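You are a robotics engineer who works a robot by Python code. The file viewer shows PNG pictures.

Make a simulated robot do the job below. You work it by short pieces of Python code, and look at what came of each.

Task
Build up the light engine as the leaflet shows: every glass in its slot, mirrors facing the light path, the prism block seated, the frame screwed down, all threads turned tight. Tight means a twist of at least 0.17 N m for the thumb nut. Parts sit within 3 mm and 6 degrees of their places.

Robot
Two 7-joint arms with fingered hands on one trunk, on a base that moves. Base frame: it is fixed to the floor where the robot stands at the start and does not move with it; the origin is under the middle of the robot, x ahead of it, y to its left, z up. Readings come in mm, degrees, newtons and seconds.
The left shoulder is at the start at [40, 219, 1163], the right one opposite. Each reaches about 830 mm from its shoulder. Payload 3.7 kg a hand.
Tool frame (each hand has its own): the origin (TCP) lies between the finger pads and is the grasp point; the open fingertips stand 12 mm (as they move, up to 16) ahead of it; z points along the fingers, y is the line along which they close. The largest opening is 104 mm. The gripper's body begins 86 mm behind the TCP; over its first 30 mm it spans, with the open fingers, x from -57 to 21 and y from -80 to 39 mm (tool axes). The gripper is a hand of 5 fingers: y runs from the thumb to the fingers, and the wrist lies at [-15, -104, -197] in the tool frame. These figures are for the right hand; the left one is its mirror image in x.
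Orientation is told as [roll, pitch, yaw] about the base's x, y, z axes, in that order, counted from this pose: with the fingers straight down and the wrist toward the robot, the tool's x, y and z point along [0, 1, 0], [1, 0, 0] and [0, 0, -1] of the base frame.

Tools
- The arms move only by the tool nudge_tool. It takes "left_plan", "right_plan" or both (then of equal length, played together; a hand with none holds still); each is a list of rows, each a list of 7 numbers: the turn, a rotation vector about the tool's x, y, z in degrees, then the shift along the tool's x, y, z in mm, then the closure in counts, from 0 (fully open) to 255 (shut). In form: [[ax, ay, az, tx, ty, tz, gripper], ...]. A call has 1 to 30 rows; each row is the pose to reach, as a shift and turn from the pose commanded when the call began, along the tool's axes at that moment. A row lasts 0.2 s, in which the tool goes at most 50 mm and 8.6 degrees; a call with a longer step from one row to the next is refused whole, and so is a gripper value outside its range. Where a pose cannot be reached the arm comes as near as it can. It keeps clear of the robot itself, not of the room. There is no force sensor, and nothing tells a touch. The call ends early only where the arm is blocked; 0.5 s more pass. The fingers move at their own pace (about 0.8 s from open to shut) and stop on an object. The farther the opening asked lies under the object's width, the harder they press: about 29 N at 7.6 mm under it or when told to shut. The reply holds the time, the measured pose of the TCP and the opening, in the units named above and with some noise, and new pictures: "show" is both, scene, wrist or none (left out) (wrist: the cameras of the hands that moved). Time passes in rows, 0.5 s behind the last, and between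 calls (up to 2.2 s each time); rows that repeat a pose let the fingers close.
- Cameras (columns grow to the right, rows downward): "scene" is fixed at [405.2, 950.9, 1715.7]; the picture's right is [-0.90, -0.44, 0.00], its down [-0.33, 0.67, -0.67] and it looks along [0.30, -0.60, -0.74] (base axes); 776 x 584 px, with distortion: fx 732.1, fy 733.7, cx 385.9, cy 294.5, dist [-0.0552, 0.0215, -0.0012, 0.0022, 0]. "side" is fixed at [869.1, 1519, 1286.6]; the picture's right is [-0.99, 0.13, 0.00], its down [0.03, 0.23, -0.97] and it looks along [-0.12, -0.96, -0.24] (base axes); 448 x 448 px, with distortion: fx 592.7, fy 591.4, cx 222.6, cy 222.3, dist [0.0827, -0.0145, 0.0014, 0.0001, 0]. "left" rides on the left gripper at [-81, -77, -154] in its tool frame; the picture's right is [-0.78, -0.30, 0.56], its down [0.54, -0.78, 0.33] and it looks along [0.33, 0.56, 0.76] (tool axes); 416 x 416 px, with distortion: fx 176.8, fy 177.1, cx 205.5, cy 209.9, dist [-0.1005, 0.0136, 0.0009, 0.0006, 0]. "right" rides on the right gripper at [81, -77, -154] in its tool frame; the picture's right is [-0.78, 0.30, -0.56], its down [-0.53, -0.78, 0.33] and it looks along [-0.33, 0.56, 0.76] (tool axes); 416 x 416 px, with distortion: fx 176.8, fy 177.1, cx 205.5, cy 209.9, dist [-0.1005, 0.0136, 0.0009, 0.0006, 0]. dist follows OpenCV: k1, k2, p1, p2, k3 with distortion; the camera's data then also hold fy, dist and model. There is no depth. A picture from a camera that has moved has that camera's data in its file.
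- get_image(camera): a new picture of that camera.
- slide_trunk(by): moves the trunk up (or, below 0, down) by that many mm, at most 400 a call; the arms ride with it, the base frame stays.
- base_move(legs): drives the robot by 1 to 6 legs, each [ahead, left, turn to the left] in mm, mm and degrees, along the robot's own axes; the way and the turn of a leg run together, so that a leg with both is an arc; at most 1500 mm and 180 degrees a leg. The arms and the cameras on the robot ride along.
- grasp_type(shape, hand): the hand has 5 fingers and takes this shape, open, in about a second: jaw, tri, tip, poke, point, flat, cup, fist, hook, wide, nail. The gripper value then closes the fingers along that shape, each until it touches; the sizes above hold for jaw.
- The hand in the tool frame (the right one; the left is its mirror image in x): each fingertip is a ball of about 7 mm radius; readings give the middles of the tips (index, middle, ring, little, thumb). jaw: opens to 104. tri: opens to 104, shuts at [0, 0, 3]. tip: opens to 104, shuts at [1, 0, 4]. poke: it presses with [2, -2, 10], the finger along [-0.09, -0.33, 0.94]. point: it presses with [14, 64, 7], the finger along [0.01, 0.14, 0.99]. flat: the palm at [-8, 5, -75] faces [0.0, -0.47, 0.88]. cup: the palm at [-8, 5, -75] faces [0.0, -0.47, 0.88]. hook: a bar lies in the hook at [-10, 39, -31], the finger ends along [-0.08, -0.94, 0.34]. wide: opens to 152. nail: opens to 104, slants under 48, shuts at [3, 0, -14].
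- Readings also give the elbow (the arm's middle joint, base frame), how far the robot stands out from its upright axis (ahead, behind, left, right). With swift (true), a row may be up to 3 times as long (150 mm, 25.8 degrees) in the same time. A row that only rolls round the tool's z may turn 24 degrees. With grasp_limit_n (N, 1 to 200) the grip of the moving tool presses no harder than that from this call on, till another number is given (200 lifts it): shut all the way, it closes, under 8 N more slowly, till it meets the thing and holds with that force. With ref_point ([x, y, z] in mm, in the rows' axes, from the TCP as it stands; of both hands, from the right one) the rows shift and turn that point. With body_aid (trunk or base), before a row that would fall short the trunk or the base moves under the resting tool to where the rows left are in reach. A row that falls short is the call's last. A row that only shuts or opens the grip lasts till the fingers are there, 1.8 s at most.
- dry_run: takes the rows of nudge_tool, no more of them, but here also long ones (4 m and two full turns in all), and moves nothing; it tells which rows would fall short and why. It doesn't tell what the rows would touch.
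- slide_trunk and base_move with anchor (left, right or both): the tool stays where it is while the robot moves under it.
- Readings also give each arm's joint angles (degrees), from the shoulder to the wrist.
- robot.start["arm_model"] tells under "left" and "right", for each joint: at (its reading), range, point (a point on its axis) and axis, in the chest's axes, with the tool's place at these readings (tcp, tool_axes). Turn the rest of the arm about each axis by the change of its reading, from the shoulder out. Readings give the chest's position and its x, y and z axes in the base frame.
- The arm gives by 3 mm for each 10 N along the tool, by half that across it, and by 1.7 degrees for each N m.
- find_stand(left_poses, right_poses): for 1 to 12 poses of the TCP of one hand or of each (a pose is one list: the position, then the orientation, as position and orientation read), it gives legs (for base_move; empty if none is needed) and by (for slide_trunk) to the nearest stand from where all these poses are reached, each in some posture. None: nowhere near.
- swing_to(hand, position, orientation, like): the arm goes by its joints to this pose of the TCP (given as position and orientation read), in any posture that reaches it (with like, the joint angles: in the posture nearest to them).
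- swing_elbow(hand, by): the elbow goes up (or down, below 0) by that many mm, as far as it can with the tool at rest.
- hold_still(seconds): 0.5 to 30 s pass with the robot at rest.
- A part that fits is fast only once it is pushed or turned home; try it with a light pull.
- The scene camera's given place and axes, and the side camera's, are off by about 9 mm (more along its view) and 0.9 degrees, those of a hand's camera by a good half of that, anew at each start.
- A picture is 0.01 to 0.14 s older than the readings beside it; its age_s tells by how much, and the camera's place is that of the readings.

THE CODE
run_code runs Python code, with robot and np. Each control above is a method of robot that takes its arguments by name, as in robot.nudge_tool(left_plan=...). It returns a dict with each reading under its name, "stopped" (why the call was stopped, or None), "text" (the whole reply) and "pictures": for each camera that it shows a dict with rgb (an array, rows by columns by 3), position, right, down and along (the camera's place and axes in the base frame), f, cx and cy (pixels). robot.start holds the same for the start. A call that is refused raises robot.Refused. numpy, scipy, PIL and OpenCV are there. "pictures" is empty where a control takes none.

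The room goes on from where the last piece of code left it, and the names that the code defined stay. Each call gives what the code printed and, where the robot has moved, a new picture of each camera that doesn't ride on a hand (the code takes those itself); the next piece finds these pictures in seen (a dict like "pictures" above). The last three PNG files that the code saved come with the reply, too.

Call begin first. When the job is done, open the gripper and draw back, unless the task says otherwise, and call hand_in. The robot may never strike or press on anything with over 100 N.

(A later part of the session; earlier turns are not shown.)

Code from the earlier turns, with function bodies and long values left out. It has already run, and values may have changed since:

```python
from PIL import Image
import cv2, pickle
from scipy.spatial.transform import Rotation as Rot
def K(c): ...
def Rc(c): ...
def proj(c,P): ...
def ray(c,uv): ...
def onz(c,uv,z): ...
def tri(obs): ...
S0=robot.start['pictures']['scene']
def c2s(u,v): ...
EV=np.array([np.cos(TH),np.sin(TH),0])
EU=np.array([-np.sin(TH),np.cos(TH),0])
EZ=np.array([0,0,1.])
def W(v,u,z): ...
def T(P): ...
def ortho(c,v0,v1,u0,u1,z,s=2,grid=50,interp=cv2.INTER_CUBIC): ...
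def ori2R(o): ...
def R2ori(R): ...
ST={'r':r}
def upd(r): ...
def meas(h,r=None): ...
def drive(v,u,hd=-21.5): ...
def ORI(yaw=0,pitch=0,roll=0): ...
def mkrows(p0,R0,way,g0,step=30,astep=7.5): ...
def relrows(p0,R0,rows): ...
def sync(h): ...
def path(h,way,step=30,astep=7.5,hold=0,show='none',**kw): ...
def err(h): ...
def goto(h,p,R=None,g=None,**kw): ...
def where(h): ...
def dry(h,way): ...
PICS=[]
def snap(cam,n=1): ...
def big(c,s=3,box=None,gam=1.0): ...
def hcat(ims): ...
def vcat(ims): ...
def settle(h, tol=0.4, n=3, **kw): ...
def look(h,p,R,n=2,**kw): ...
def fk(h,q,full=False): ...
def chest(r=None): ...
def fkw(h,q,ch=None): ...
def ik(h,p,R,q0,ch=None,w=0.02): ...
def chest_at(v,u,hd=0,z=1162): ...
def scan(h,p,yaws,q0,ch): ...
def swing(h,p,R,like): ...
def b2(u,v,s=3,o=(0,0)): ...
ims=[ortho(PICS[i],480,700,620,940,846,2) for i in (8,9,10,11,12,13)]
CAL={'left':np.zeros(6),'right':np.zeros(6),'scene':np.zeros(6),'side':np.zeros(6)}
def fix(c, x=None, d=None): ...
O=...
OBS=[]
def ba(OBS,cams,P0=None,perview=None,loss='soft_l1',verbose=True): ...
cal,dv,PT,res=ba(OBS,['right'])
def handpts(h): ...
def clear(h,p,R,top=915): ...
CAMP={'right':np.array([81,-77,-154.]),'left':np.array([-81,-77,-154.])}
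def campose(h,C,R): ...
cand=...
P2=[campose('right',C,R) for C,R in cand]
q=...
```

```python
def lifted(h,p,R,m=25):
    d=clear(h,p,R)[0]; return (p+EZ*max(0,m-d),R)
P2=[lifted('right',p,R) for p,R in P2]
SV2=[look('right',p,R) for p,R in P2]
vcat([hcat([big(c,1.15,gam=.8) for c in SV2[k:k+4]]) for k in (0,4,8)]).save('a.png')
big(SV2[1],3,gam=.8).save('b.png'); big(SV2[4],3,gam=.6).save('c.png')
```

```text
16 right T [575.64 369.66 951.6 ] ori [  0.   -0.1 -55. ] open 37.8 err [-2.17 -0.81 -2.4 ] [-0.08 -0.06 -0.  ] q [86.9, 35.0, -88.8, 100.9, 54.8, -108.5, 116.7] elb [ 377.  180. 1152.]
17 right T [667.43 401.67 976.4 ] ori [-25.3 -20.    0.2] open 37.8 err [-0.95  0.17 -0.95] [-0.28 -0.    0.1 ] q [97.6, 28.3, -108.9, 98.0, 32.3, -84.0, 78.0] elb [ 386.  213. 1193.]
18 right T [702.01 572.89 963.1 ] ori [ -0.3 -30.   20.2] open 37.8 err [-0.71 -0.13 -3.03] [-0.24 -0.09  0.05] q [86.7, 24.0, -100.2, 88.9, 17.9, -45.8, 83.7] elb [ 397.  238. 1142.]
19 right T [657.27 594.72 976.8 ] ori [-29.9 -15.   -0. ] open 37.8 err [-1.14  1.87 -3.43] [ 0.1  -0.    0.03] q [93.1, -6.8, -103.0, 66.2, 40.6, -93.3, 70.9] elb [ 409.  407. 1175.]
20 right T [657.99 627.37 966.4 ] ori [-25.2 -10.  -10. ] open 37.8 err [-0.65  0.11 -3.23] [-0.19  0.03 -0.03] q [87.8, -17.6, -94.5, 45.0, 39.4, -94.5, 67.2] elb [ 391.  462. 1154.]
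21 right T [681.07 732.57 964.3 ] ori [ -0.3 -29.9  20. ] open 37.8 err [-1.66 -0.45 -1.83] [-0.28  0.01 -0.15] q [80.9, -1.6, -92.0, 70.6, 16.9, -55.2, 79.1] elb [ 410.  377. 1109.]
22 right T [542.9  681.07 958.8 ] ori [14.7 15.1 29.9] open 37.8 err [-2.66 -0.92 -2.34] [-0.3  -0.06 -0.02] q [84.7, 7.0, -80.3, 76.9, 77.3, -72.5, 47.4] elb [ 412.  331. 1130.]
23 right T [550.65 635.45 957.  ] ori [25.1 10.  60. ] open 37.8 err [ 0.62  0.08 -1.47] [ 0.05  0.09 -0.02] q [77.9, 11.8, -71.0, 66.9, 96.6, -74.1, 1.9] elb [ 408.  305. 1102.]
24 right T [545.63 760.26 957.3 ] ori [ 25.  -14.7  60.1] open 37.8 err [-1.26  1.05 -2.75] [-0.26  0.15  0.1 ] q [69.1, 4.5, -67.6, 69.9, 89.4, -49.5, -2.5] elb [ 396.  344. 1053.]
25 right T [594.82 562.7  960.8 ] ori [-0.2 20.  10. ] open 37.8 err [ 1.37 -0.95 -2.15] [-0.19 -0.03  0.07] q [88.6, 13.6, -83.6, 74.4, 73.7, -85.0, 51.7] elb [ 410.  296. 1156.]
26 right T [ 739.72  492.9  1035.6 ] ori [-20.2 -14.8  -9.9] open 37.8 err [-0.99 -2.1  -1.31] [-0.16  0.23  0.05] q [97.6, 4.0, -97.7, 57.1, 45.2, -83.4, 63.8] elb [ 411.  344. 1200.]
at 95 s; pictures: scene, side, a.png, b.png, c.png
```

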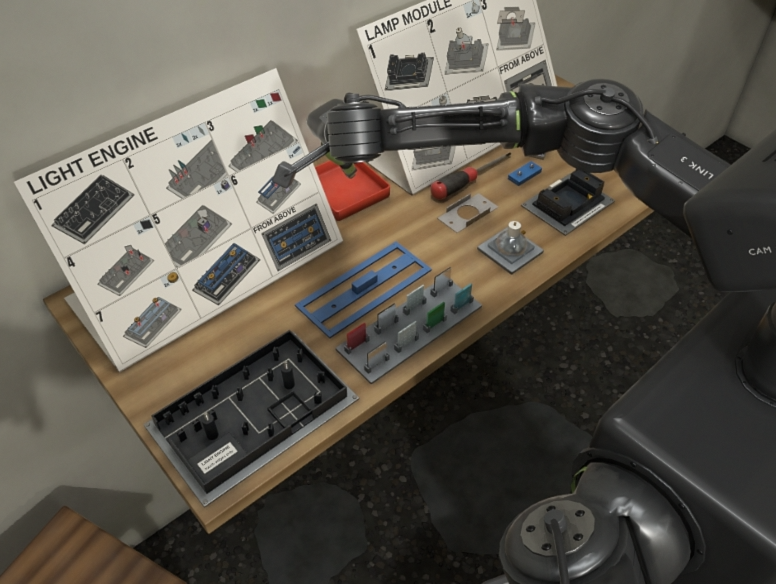

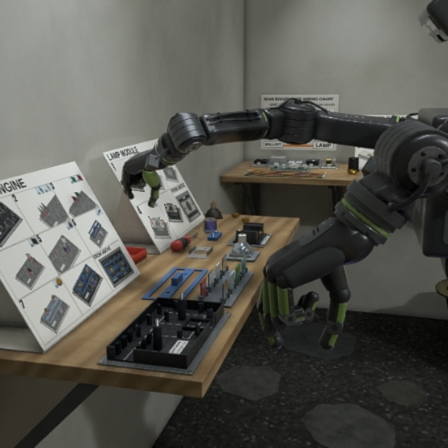

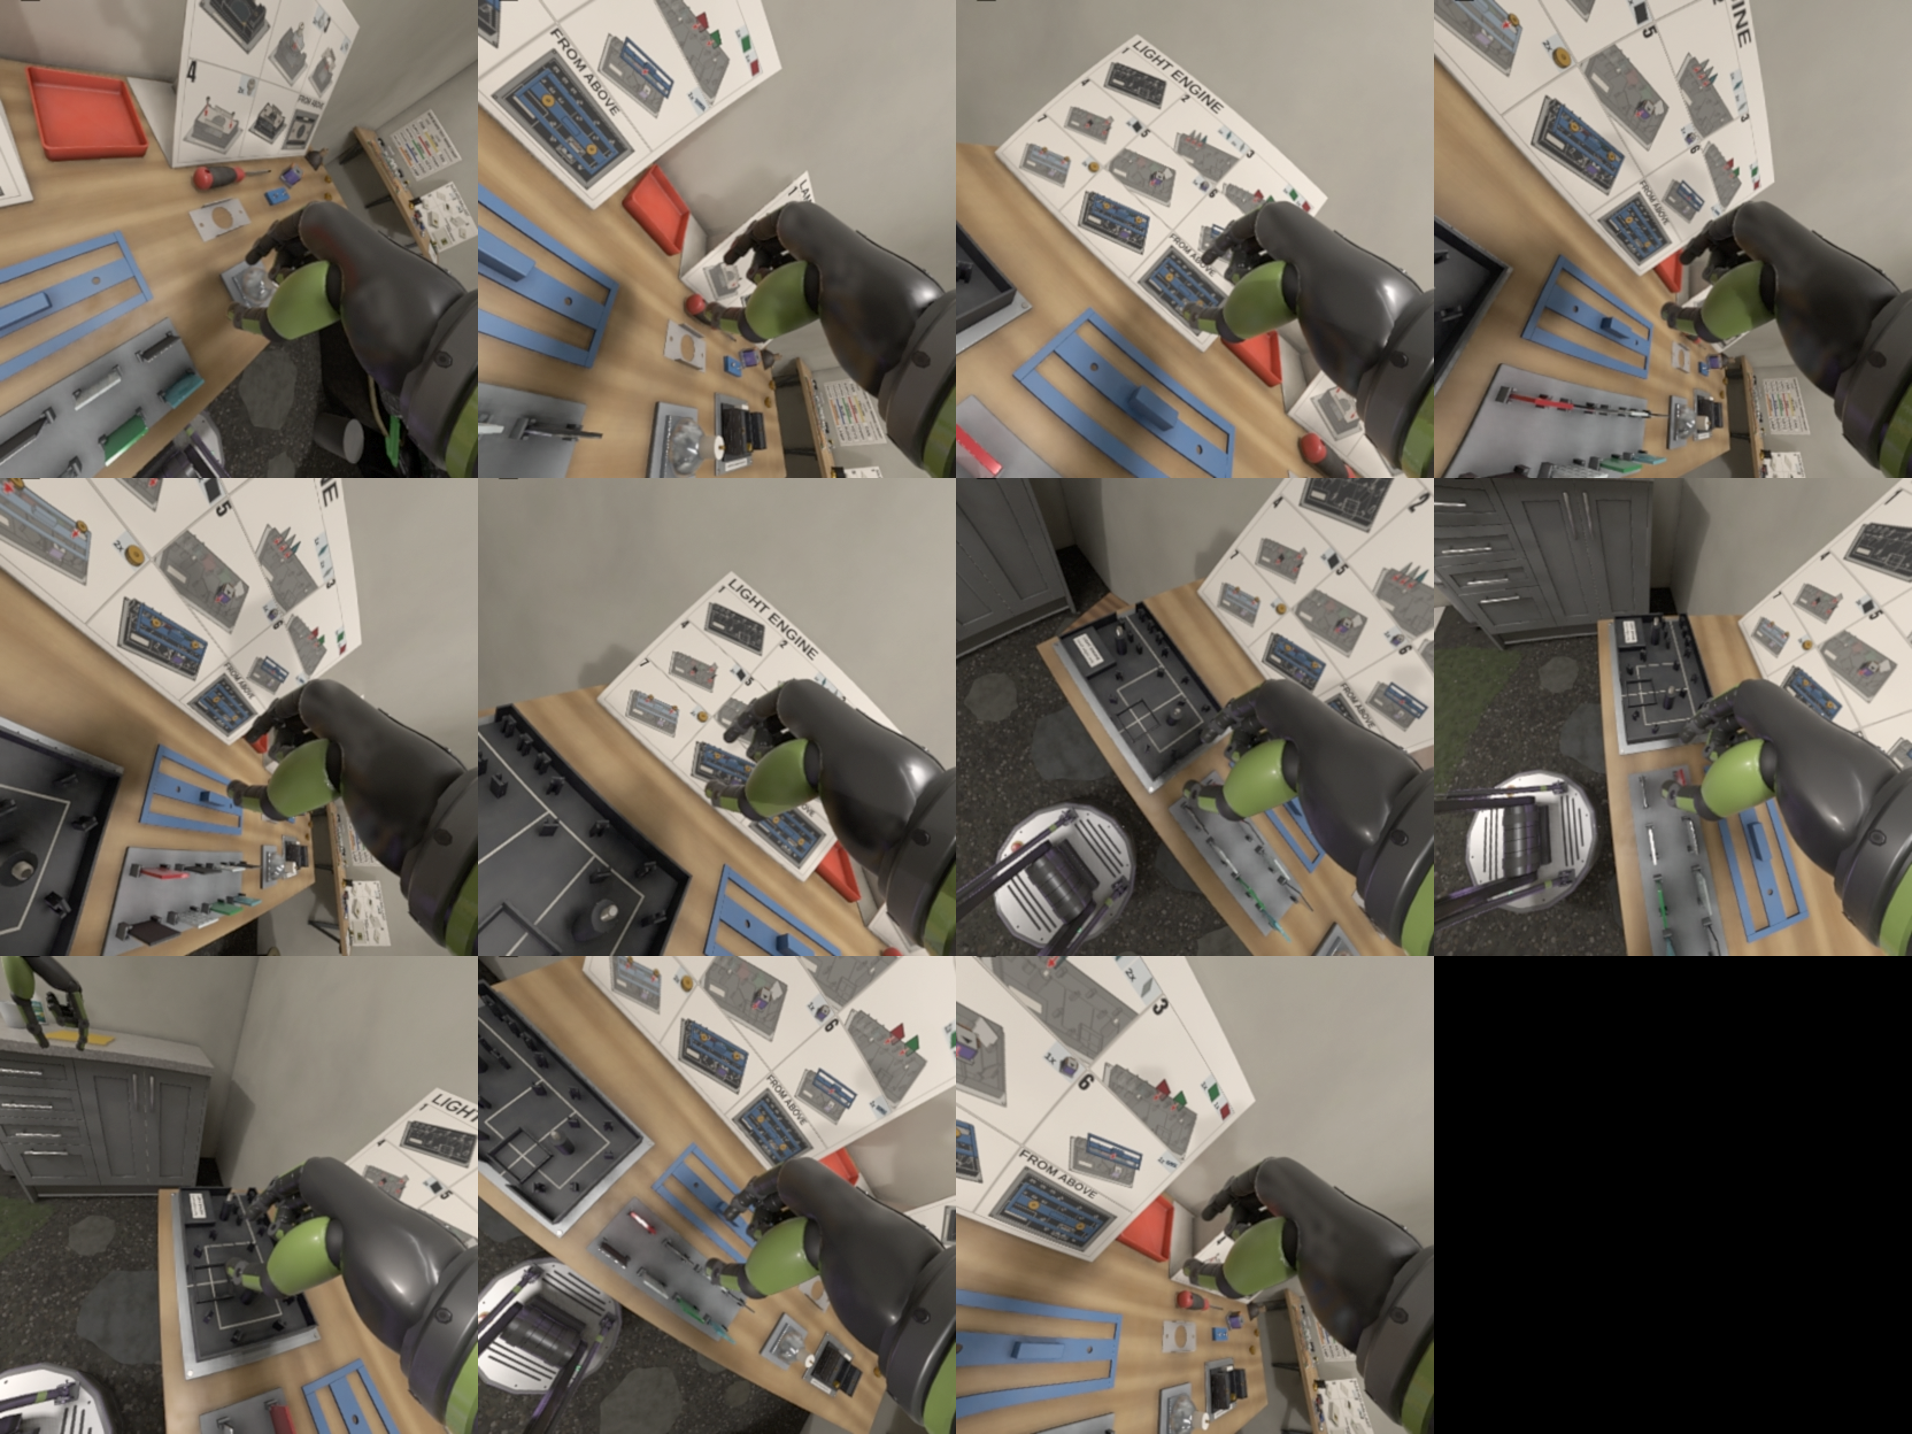

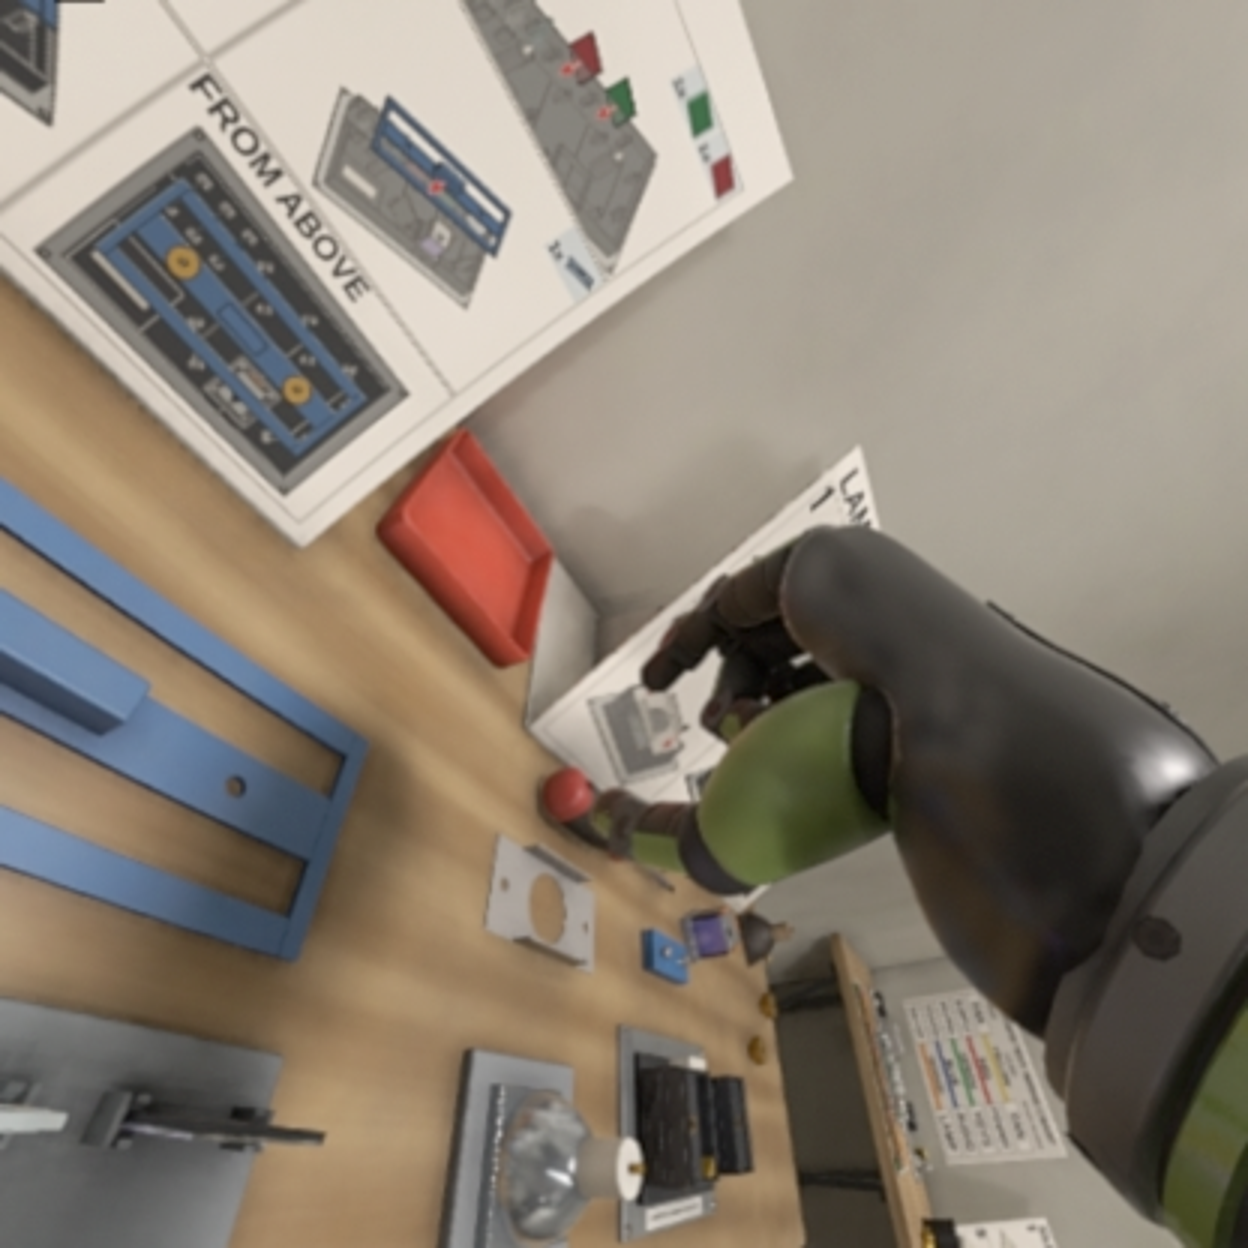

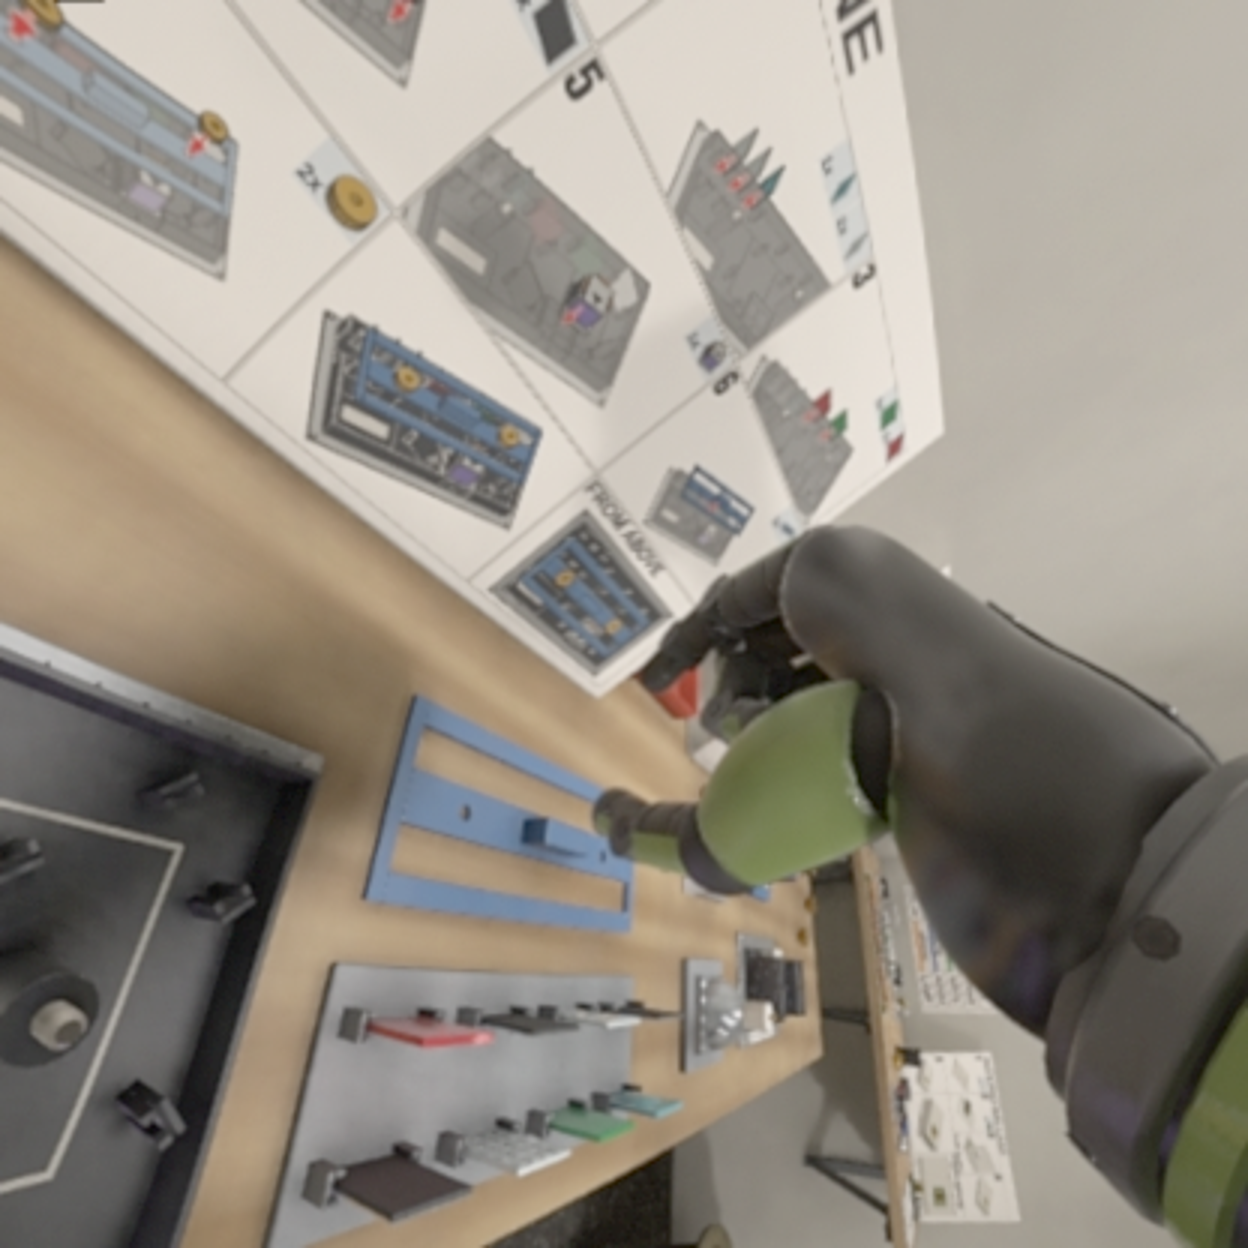

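```python
PARK={'right':(W(380,230,1050),ORI(20)),'left':(W(300,1130,1020),ORI(10))}
path('right',[(W(600,420,1050),ORI(10)),PARK['right']]); where('right')
candL=[(W(520,880,1110),ORI(0)),(W(580,860,1110),ORI(35)),(W(600,820,1050),ORI(10,-10,25)),(W(560,850,1050),ORI(-20,-30,0)),(W(540,760,1050),ORI(0,-15,30)),
       (W(500,820,1110),ORI(-45)),(W(470,780,1110),ORI(-90)),(W(500,740,1130),ORI(-60,10,-25)),(W(520,640,1110),ORI(-60)),(W(500,560,1110),ORI(-30)),(W(560,560,1050),ORI(-10,-20,25)),(W(590,540,1110),ORI(30)),(W(560,700,1130),ORI(-10,20,0)),
       (W(690,640,1050),ORI(25,-15,25)),(W(720,720,1130),ORI(25,-25,25))]
P3=[lifted('left',*campose('left',C,R)) for C,R in candL]
q=[80,50,-85,110,80,-50,0]
for p,R in P3:
    q,e=ik('left',p,R,q); print(T(p).round(0),clear('left',p,R),q.round(0),round(e,1))
print(dry('left',[(W(480,1000,1020),ORI(0))]+P3))
```

```text
right T [ 375.99  227.95 1048.3 ] ori [ 0.  -0.1 20.2] open 37.8 err [-4.01 -2.05 -1.7 ] [ 0.03 -0.09  0.2 ] q [98.1, 103.2, -74.7, 136.4, 95.6, -71.7, 16.7] elb [  51.   28. 1155.]
[597. 961. 956.] (27, 144) [ 83.  68. -83.  92.  72. -57.  27.] 0.0
[597. 971. 956.] (27, 152) [ 84.  63. -83.  95.  53. -77.  69.] 0.0
[669. 973. 960.] (27, 86) [ 87.  52. -92.  85.  37. -69.  48.] 0.0
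[723. 877. 966.] (25, 50) [ 71.  55. -74.  77.  83. -21.  -3.] 0.0
[638. 907. 980.] (46, 126) [ 75.  53. -77. 103.  24. -79.  45.] 0.0
[612. 823. 956.] (27, 142) [ 65.  49. -52.  84.  84. -71. -20.] 0.0
[551. 703. 956.] (27, 195) [ 67.  36. -54.  83.  97. -85. -50.] 0.0
[530. 705. 958.] (25, 180) [ 68.  36. -56.  80.  99. -88. -12.] 0.0
[629. 614. 956.] (27, 126) [ 73.  23. -62.  75.  79. -70. -17.] 0.0
[607. 592. 956.] (27, 140) [ 70.  22. -62.  91.  53. -77.  29.] 0.0
[691. 678. 977.] (41, 79) [ 71.  22. -72.  90.  13. -82.  47.] 0.0
[616. 649. 956.] (27, 132) [  65.   12.  -56.   89.   22. -110.   75.] 0.0
[593. 776. 963.] (25, 137) [  64.   30.  -41.   83.   53. -103.   22.] 0.0
[724. 808. 968.] (34, 45) [ 73.  16. -64.  62.   8. -94.  51.] 0.0
[ 765.  894. 1067.] (128, 55) [ 81.  21. -63.  57.   6. -84.  46.] 0.0
every row is in reach
left fingertips at the last pose, as now bent (base frame): [[1068.0, 544.0, 1074.0], [1021.0, 528.0, 1107.0], [1012.0, 539.0, 1118.0], [1006.0, 547.0, 1128.0], [1019.0, 541.0, 1052.0]]
at 99 s; pictures: scene, side
```

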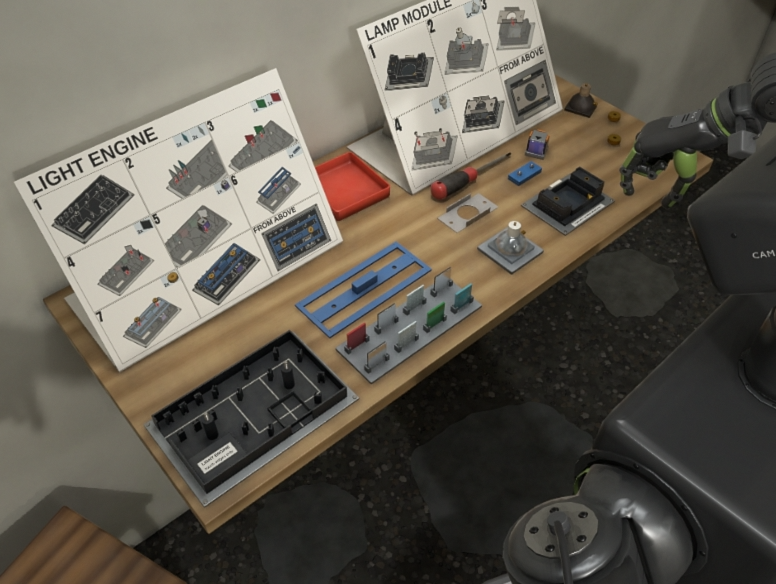

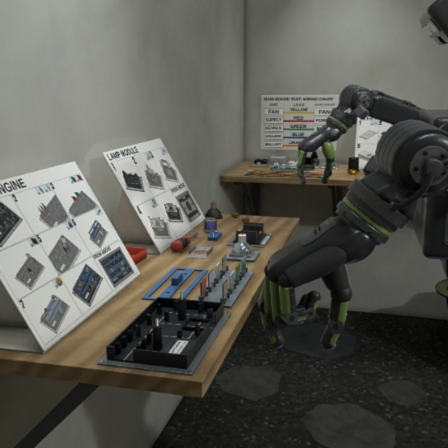

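```python
SC=snap('scene',8); SD=snap('side',8)
goto('left',W(480,1000,1020),ORI(0))
SV3=[look('left',p,R) for p,R in P3]
vcat([hcat([big(c,1.15,gam=.8) for c in SV3[k:k+4]]) for k in (0,4,8,12)]).save('a.png')
big(SV3[2],3,gam=.6).save('b.png'); big(SV3[13],3,gam=1).save('c.png')
```

```text
29 left T [596.5  958.44 957.9 ] ori [-0.1  0.2 -0.1] open 39.0 err [-0.5  -2.56  1.9 ] [-0.1  0.2 -0.1] q [48.9, 58.5, -32.8, 92.8, 58.1, -75.4, 18.4] elb [ 223. 1047. 1060.]
30 left T [595.53 970.45 953.8 ] ori [ 0.3  0.3 34.6] open 39.0 err [-1.09 -0.06 -2.2 ] [ 0.08  0.42 -0.4 ] q [52.3, 53.4, -37.2, 95.8, 37.4, -91.9, 54.7] elb [ 249. 1031. 1051.]
31 left T [667.68 971.78 957.9 ] ori [25.  -9.8  9.6] open 39.0 err [-0.96 -0.95 -1.73] [-0.03  0.2  -0.4 ] q [60.0, 46.3, -50.5, 86.6, 21.9, -79.5, 30.4] elb [ 287. 1001. 1060.]
32 left T [720.62 876.79 965.5 ] ori [  0.3 -29.5 -20.5] open 39.0 err [-2.1  -0.18 -0.63] [ 0.42  0.38 -0.35] q [54.1, 49.9, -45.1, 78.1, 72.1, -33.5, -8.3] elb [ 263. 1019. 1042.]
33 left T [637.55 907.29 980.4 ] ori [ 30.2 -14.6  -0.2] open 39.0 err [-0.87  0.15  0.17] [ 0.19  0.4  -0.15] q [57.6, 47.7, -52.1, 104.1, 16.5, -84.7, 32.4] elb [ 280. 1012. 1053.]
34 left T [611.82 822.27 954.4 ] ori [ -0.2   0.3 -45.2] open 39.0 err [ 0.1  -0.56 -1.6 ] [ 0.07  0.35 -0.2 ] q [60.8, 46.8, -44.8, 84.4, 79.9, -74.9, -20.2] elb [ 289. 1006. 1063.]
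35 left T [549.38 702.13 955.2 ] ori [ -0.7   0.  -90.3] open 39.0 err [-1.62 -0.87 -0.8 ] [ 0.   0.7 -0.3] q [63.2, 34.4, -47.9, 84.4, 93.6, -88.9, -49.1] elb [ 331.  953. 1052.]
36 left T [528.5  703.62 958.5 ] ori [-25.1  10.2 -60.3] open 39.0 err [-1.53 -1.01  0.03] [ 0.12  0.18 -0.28] q [65.1, 34.9, -50.6, 80.8, 95.6, -91.3, -10.9] elb [ 333.  953. 1059.]
37 left T [625.93 614.1  955.1 ] ori [ -0.4   0.3 -60.1] open 39.0 err [-2.71  0.28 -0.9 ] [ 0.06  0.5  -0.1 ] q [69.4, 21.8, -55.6, 76.0, 74.7, -74.2, -17.1] elb [ 371.  886. 1066.]
38 left T [604.98 590.42 956.1 ] ori [ -0.2   0.  -30.2] open 39.0 err [-2.21 -1.23  0.1 ] [-0.17  0.1  -0.2 ] q [68.0, 22.0, -60.4, 92.3, 51.7, -77.6, 28.3] elb [ 367.  891. 1056.]
39 left T [688.38 674.7  976.  ] ori [ 24.9 -19.6 -10.1] open 39.0 err [-2.41 -2.87 -1.35] [-0.02  0.41 -0.13] q [71.1, 21.9, -71.9, 91.3, 13.4, -83.3, 46.9] elb [ 372.  889. 1069.]
40 left T [613.78 648.98 956.  ] ori [ 0.2  0.1 29.8] open 39.0 err [-2.4   0.33  0.  ] [ 0.12  0.19 -0.2 ] q [64.9, 12.6, -56.0, 89.6, 22.6, -111.2, 75.4] elb [ 374.  839. 1038.]
41 left T [590.3  775.17 962.3 ] ori [ -0.1  20.  -10.3] open 39.0 err [-3.15 -1.18 -0.65] [-0.09  0.02 -0.27] q [64.9, 31.7, -43.9, 85.2, 55.4, -102.3, 23.8] elb [ 339.  939. 1056.]
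42 left T [721.03 805.56 966.6 ] ori [ 25.1 -14.9  24.6] open 39.0 err [-2.55 -2.91 -1.58] [ 0.05  0.13 -0.37] q [72.7, 16.3, -65.0, 64.3, 8.8, -94.8, 52.2] elb [ 385.  858. 1078.]
43 left T [ 763.96  892.04 1065.5 ] ori [ 25.2 -24.7  24.7] open 39.0 err [-1.1  -1.78 -1.57] [ 0.04  0.35 -0.22] q [80.8, 22.1, -63.3, 59.3, 6.5, -85.3, 46.4] elb [ 382.  889. 1123.]
at 134 s; pictures: scene, side, a.png, b.png, c.png
```

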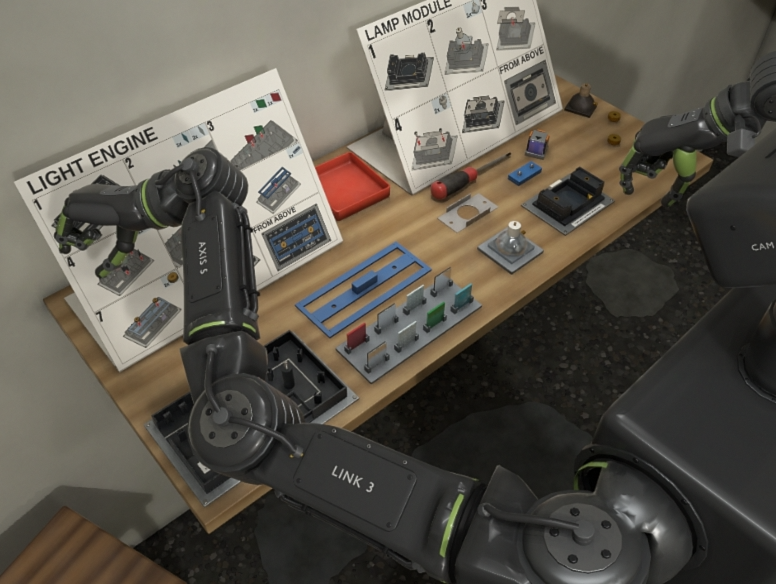

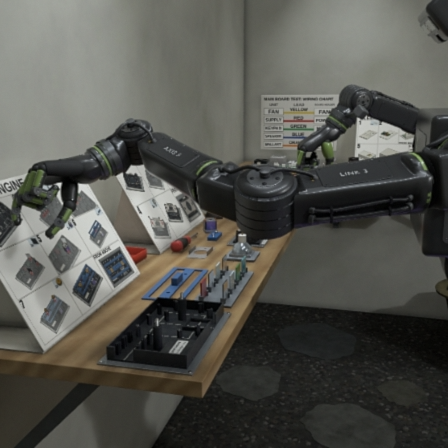

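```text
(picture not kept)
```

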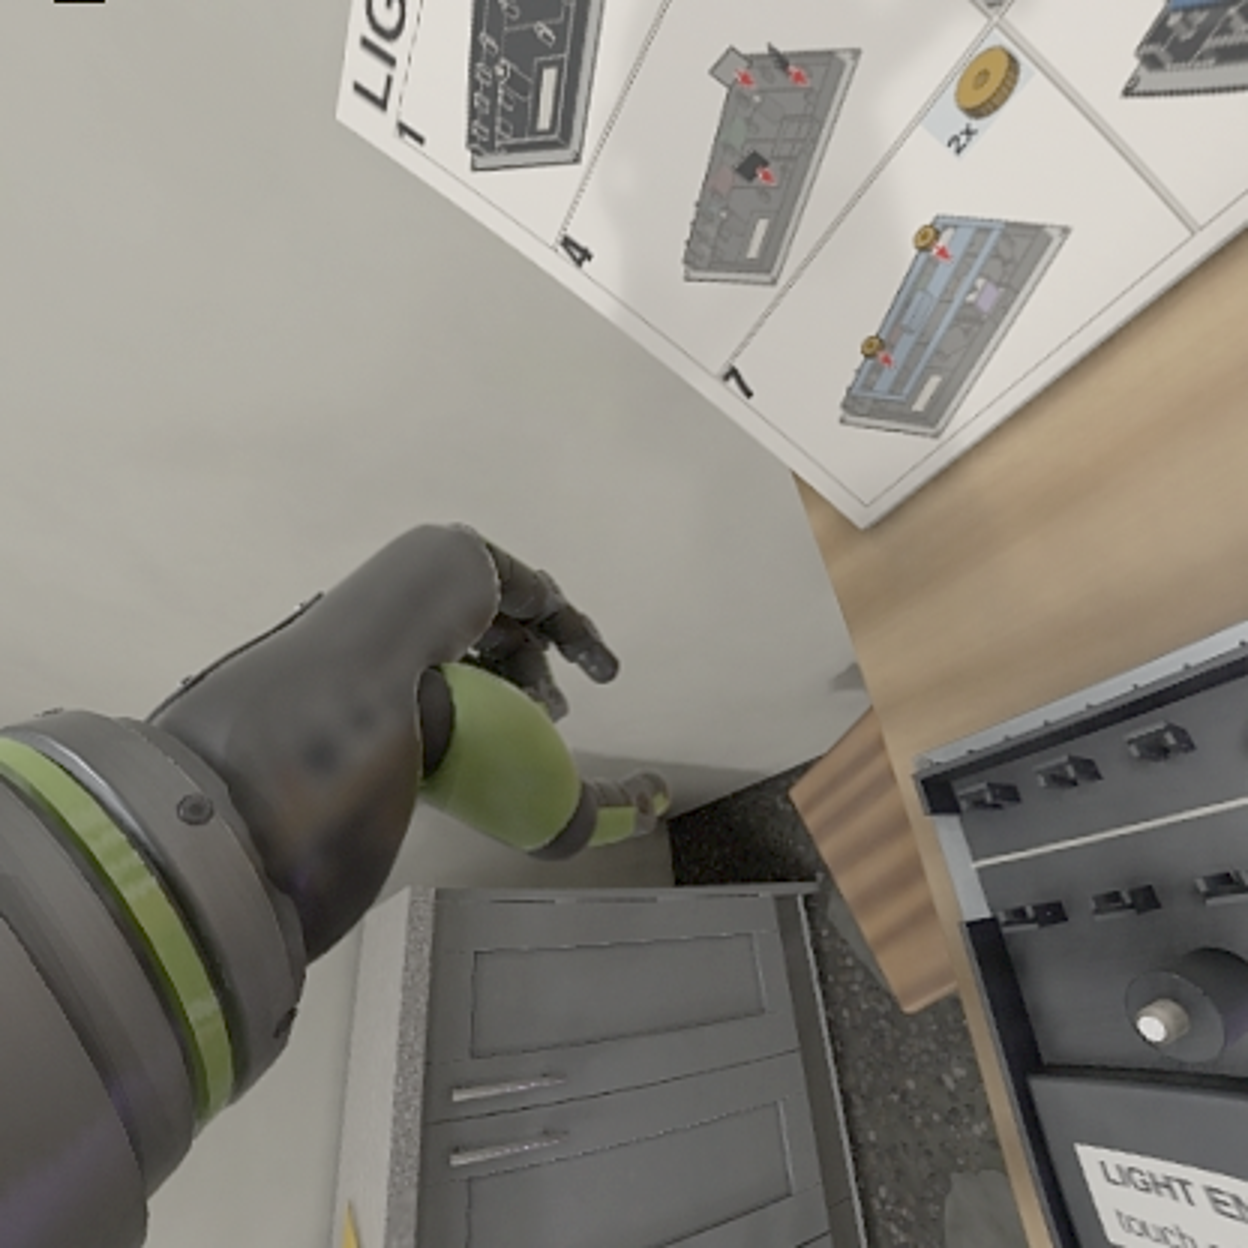

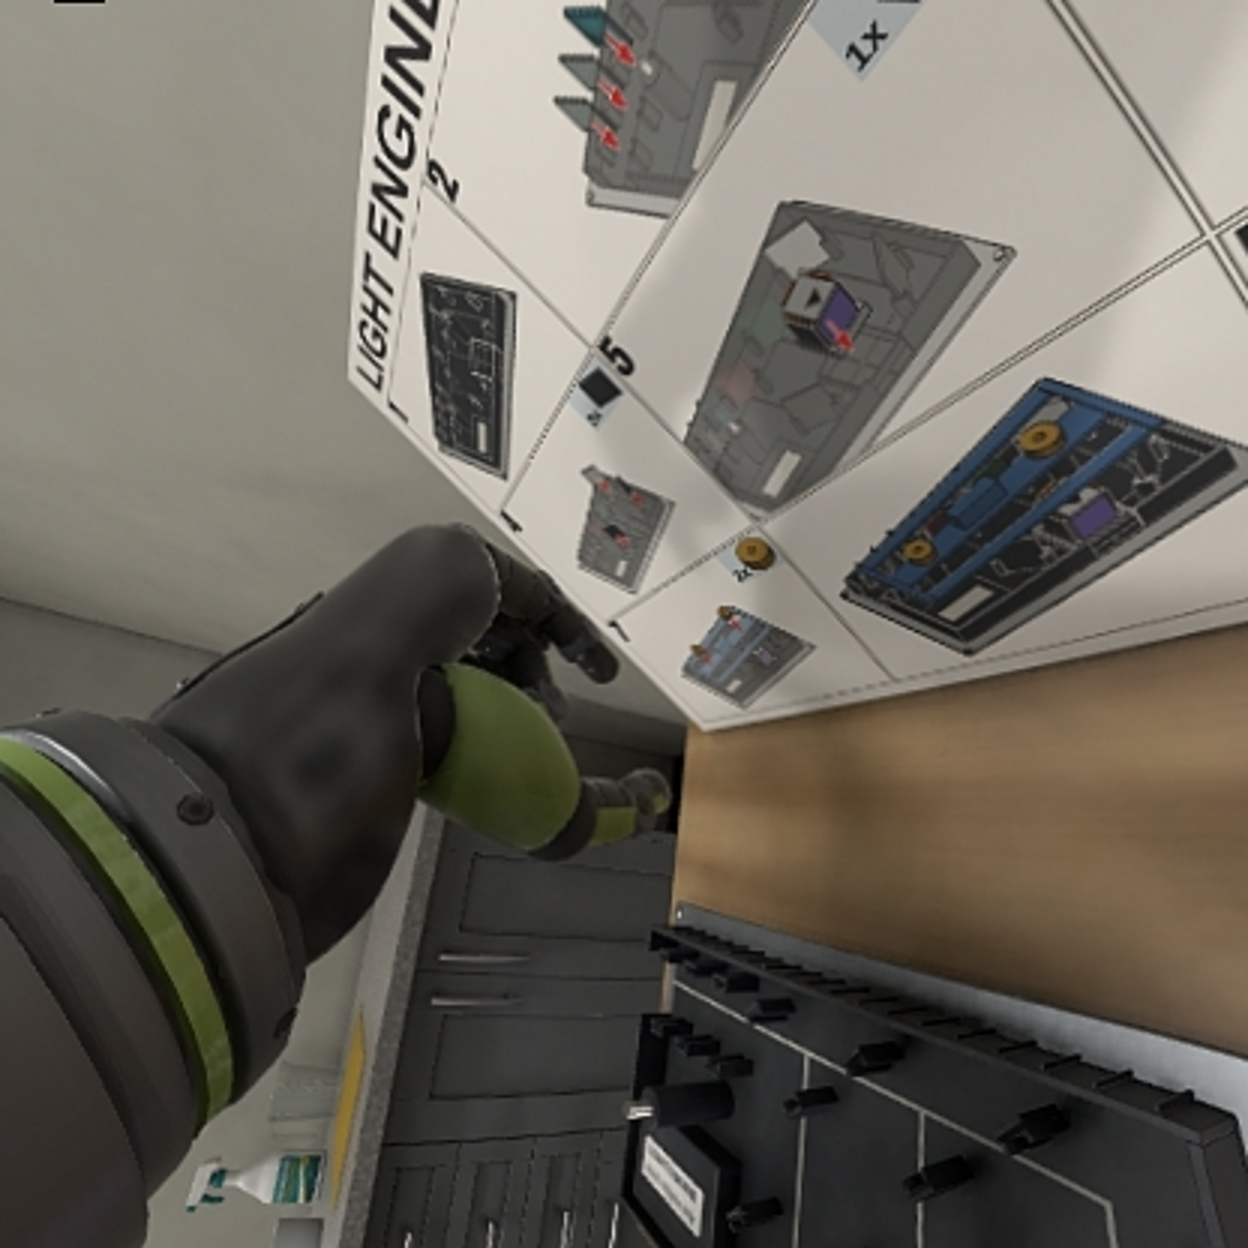

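```python
path('left',[(W(600,950,1060),ORI(0)),PARK['left']]); where('left')
CAL['right']=cal['right'].copy()
def gray(c):
    if 'g' not in c: c['g']=cv2.cvtColor(c['rgb'],cv2.COLOR_RGB2GRAY).astype(np.float32)
    return c['g']
def rect(c,P,e1,e2,h1,h2,res,col=False):
    a=np.arange(-round(h1/res),round(h1/res)+1)*res; b=np.arange(-round(h2/res),round(h2/res)+1)*res
    A,B=np.meshgrid(a,b); X=P+A[...,None]*e1+B[...,None]*e2
    Xc=(X.reshape(-1,3)-c['position'])@Rc(c).T
    p=proj(c,X.reshape(-1,3)).reshape(*A.shape,2).astype(np.float32)
    H,Wd=c['rgb'].shape[:2]
    ok=((Xc[:,2]>1)&(np.hypot(Xc[:,0],Xc[:,1])<2.2*Xc[:,2])).reshape(A.shape)&(p[...,0]>1)&(p[...,1]>2)&(p[...,0]<Wd-2)&(p[...,1]<H-2)
    p[~ok]=-10
    return cv2.remap(c['rgb'] if col else gray(c),p[...,0],p[...,1],cv2.INTER_CUBIC),ok,p
HM={}
m=np.zeros((416,416),np.uint8); cv2.fillPoly(m,[np.array([(210,222),(236,188),(270,171),(295,172),(416,250),(416,416),(380,416),(345,350),(300,300),(235,302),(194,280),(196,258),(230,260),(232,236),(215,234)])],1); HM['right']=m
m=np.zeros((416,416),np.uint8); cv2.fillPoly(m,[np.array([(0,234),(45,234),(135,171),(160,170),(195,195),(210,220),(205,232),(190,238),(196,256),(226,254),(227,275),(185,290),(140,285),(104,325),(70,416),(0,416)])],1); HM['left']=m
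def match(c,ft,srch,thr=0.8):
    res=ft['res']; hs=ft['h']
    n=np.cross(ft['e1'],ft['e2']); d=c['position']-ft['P']; D=np.linalg.norm(d)
    if abs(n@d)/D<0.35: return None
    _,ok,p=rect(c,ft['P'],ft['e1'],ft['e2'],hs,hs,hs/3)
    if not ok.all(): return None
    if c['cam'] in HM and HM[c['cam']][p[...,1].astype(int),p[...,0].astype(int)].any(): return None
    im,ok,p=rect(c,ft['P'],ft['e1'],ft['e2'],hs+srch,hs+srch,res)
    s=cv2.matchTemplate(im,ft['tpl'],cv2.TM_CCOEFF_NORMED); y,x=np.unravel_index(s.argmax(),s.shape)
    if s[y,x]<thr or x in(0,s.shape[1]-1) or y in(0,s.shape[0]-1): return None
    dx=0.5*(s[y,x-1]-s[y,x+1])/(s[y,x-1]-2*s[y,x]+s[y,x+1]); dy=0.5*(s[y-1,x]-s[y+1,x])/(s[y-1,x]-2*s[y,x]+s[y+1,x])
    a=(x+dx-(s.shape[1]-1)/2)*res; b=(y+dy-(s.shape[0]-1)/2)*res
    return proj(c,ft['P']+a*ft['e1']+b*ft['e2'])[0],s[y,x]
# leaflet plane, rough
LP=W(820,690,985); Le1=-EU; Le2=-(0.433*EV+0.9*EZ)/np.hypot(.433,.9)
im,_,_=rect(SC,LP,Le1,Le2,225,160,1.0)
pts=cv2.goodFeaturesToTrack(im[20:-20,25:-25],70,0.03,22,blockSize=9).reshape(-1,2)+[25,20]
FT={}
for k,(x,y) in enumerate(pts):
    P=LP+(x-225)*Le1+(y-160)*Le2; FT['L%d'%k]=dict(P=P,e1=Le1,e2=Le2,h=16,res=0.8,tpl=rect(SC,P,Le1,Le2,16,16,0.8)[0])
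VIEWS=[3,7]+list(range(8,27))+[SC['id'],SD['id']]+[c['id'] for c in SV3]
print([(i,PICS[i]['cam']) for i in VIEWS][:4])
def collect(FT,VIEWS,srch,thr=0.8,dv={}):
    O=[]
    for i in VIEWS:
        gray(PICS[i]); c=fix(PICS[i],None,dv.get(i))
        for n,ft in FT.items():
            m=match(c,ft,srch,thr)
            if m: O.append((i,n,m[0]))
    from collections import Counter
    cn=Counter(o[1] for o in O); return [o for o in O if cn[o[1]]>=4]
O1=collect(FT,VIEWS,20,0.75); print(len(O1))
cal,dv,PT,res=ba(O1+OBS,['right','left','scene','side'],P0={n:f['P'] for n,f in FT.items()})
Image.fromarray(rect(SC,LP,Le1,Le2,225,160,.5,True)[0]).save('a.png')
```

```text
left T [ 302.   1131.31 1021.1 ] ori [0.1 0.  9.7] open 39.0 err [2.   1.31 1.1 ] [ 0.1   0.02 -0.3 ] q [61.7, 129.0, -68.9, 113.2, 109.8, -45.1, -7.2] elb [ -79. 1033. 1256.]
[(3, 'right'), (7, 'scene'), (8, 'right'), (9, 'right')]
1132
right [ 0.34 -0.46  0.44 -7.99  1.34  5.48] +- [0.01 0.01 0.01 0.1  0.09 0.06]
left [ 0.24 -0.52  0.15  3.13  1.78 -5.85] +- [0.02 0.02 0.01 0.11 0.1  0.06]
scene [ 0.03 -0.13 -0.6  -4.32 -5.61  2.69] +- [0.08 0.08 0.04 1.61 1.67 0.43]
side [-0.13  0.17  0.48  4.38 -4.95  4.52] +- [0.2  0.27 0.5  5.9  5.35 5.65]
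{3: (26, 0.41), 7: (68, 0.13), 8: (49, 0.91), 9: (51, 1.17), 10: (43, 0.25), 11: (38, 0.32), 12: (20, 0.42), 13: (14, 0.49), 14: (14, 1.35), 15: (50, 0.43), 17: (17, 0.61), 18: (55, 0.32), 19: (41, 1.43), 20: (40, 0.43), 21: (34, 0.91), 22: (32, 0.29), 23: (24, 0.34), 24: (10, 0.43), 25: (30, 0.66), 26: (25, 0.68), 27: (70, 0.13), 28: (4, 2.86), 29: (26, 0.55), 30: (8, 1.78), 31: (13, 0.38), 32: (62, 0.36), 33: (33, 0.26), 34: (47, 0.29), 35: (6, 0.21), 36: (15, 0.76), 37: (13, 0.34), 38: (14, 0.45), 39: (31, 0.25), 40: (58, 0.39), 41: (36, 0.94), 42: (32, 0.26), 43: (22, 0.91)}
at 139 s; pictures: scene, side, a.png
```

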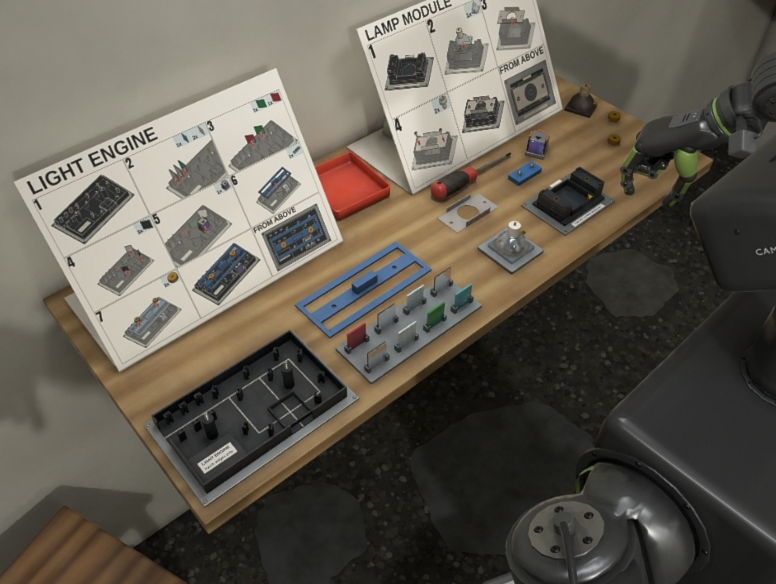

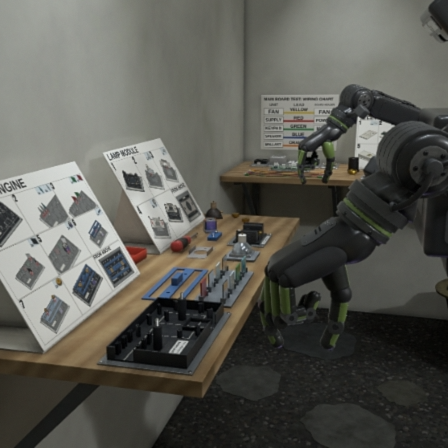

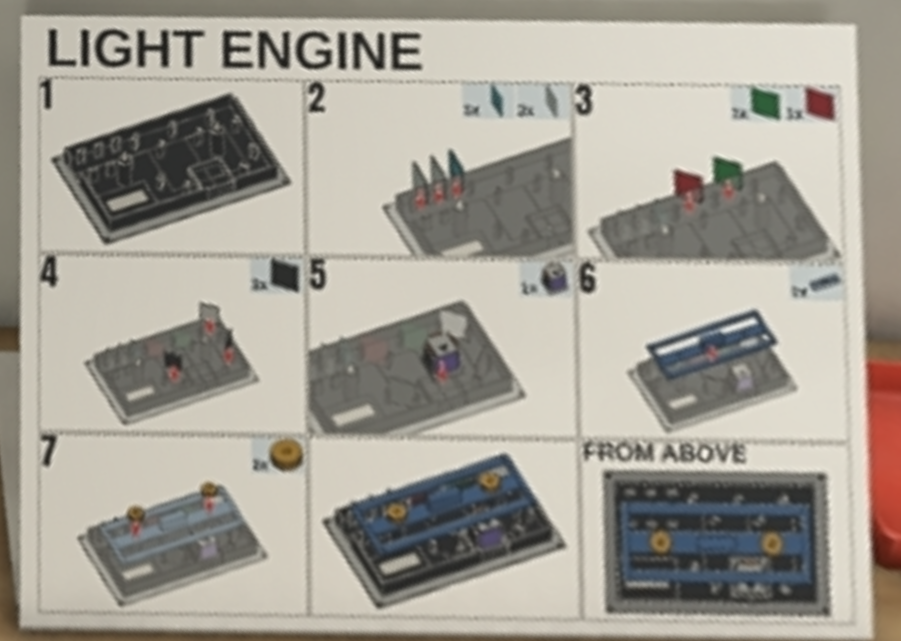

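```python
CAL.update(cal)
Lp=np.array([PT[n] for n in PT if n[0]=='L' and n[1:].isdigit()]); 
for it in range(3):
    LP=Lp.mean(0); nrm=np.linalg.svd(Lp-LP)[2][2]; d=(Lp-LP)@nrm; Lp=Lp[np.abs(d)<2.5*d.std()]
nrm*=-np.sign(nrm@EV); print(T(LP),T(nrm),d.std(),np.degrees(np.arctan2(-nrm[1],-nrm[0])))
Le1=np.cross(EZ,nrm); Le1/=np.linalg.norm(Le1); Le2=np.cross(Le1,nrm); 
print(T(Le1),T(Le2))
sc=fix(SC)
for n in list(FT):
    if n in PT:
        P=PT[n]-((PT[n]-LP)@nrm)*nrm; FT[n]=dict(P=P,e1=Le1,e2=Le2,h=14,res=0.6,tpl=rect(sc,P,Le1,Le2,14,14,0.6)[0])
    else: del FT[n]
for n in('FR','LF','LN','MF','NR','X','sFR','sNL','sNR'): print(n,T(PT[n]))
ims=[ortho(fix(PICS[i]),470,710,390,690,853,2) for i in (3,37,38,15,25,27)]
vcat([hcat(ims[:3]),hcat(ims[3:])]).save('a.png')
ims=[ortho(fix(PICS[i]),480,700,640,950,858,2) for i in (9,12,29,34,41,27)]
vcat([hcat(ims[:3]),hcat(ims[3:])]).save('b.png')
```

```text
[826.92 709.4  988.99] [-0.87  0.    0.5 ] 0.3576717967178743 -22.262496620147513
[-0. -1.  0.] [-0.5   0.   -0.87]
FR [606.01 708.8  859.62]
LF [606.9  812.95 859.24]
LN [531.3  812.86 860.26]
MF [606.65 760.71 858.49]
NR [530.69 709.33 859.74]
X [530.87 761.18 860.14]
sFR [644.24 673.6  852.03]
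sNL [496.19 922.78 854.49]
sNR [493.43 676.18 854.17]
at 139 s; pictures: a.png, b.png
```

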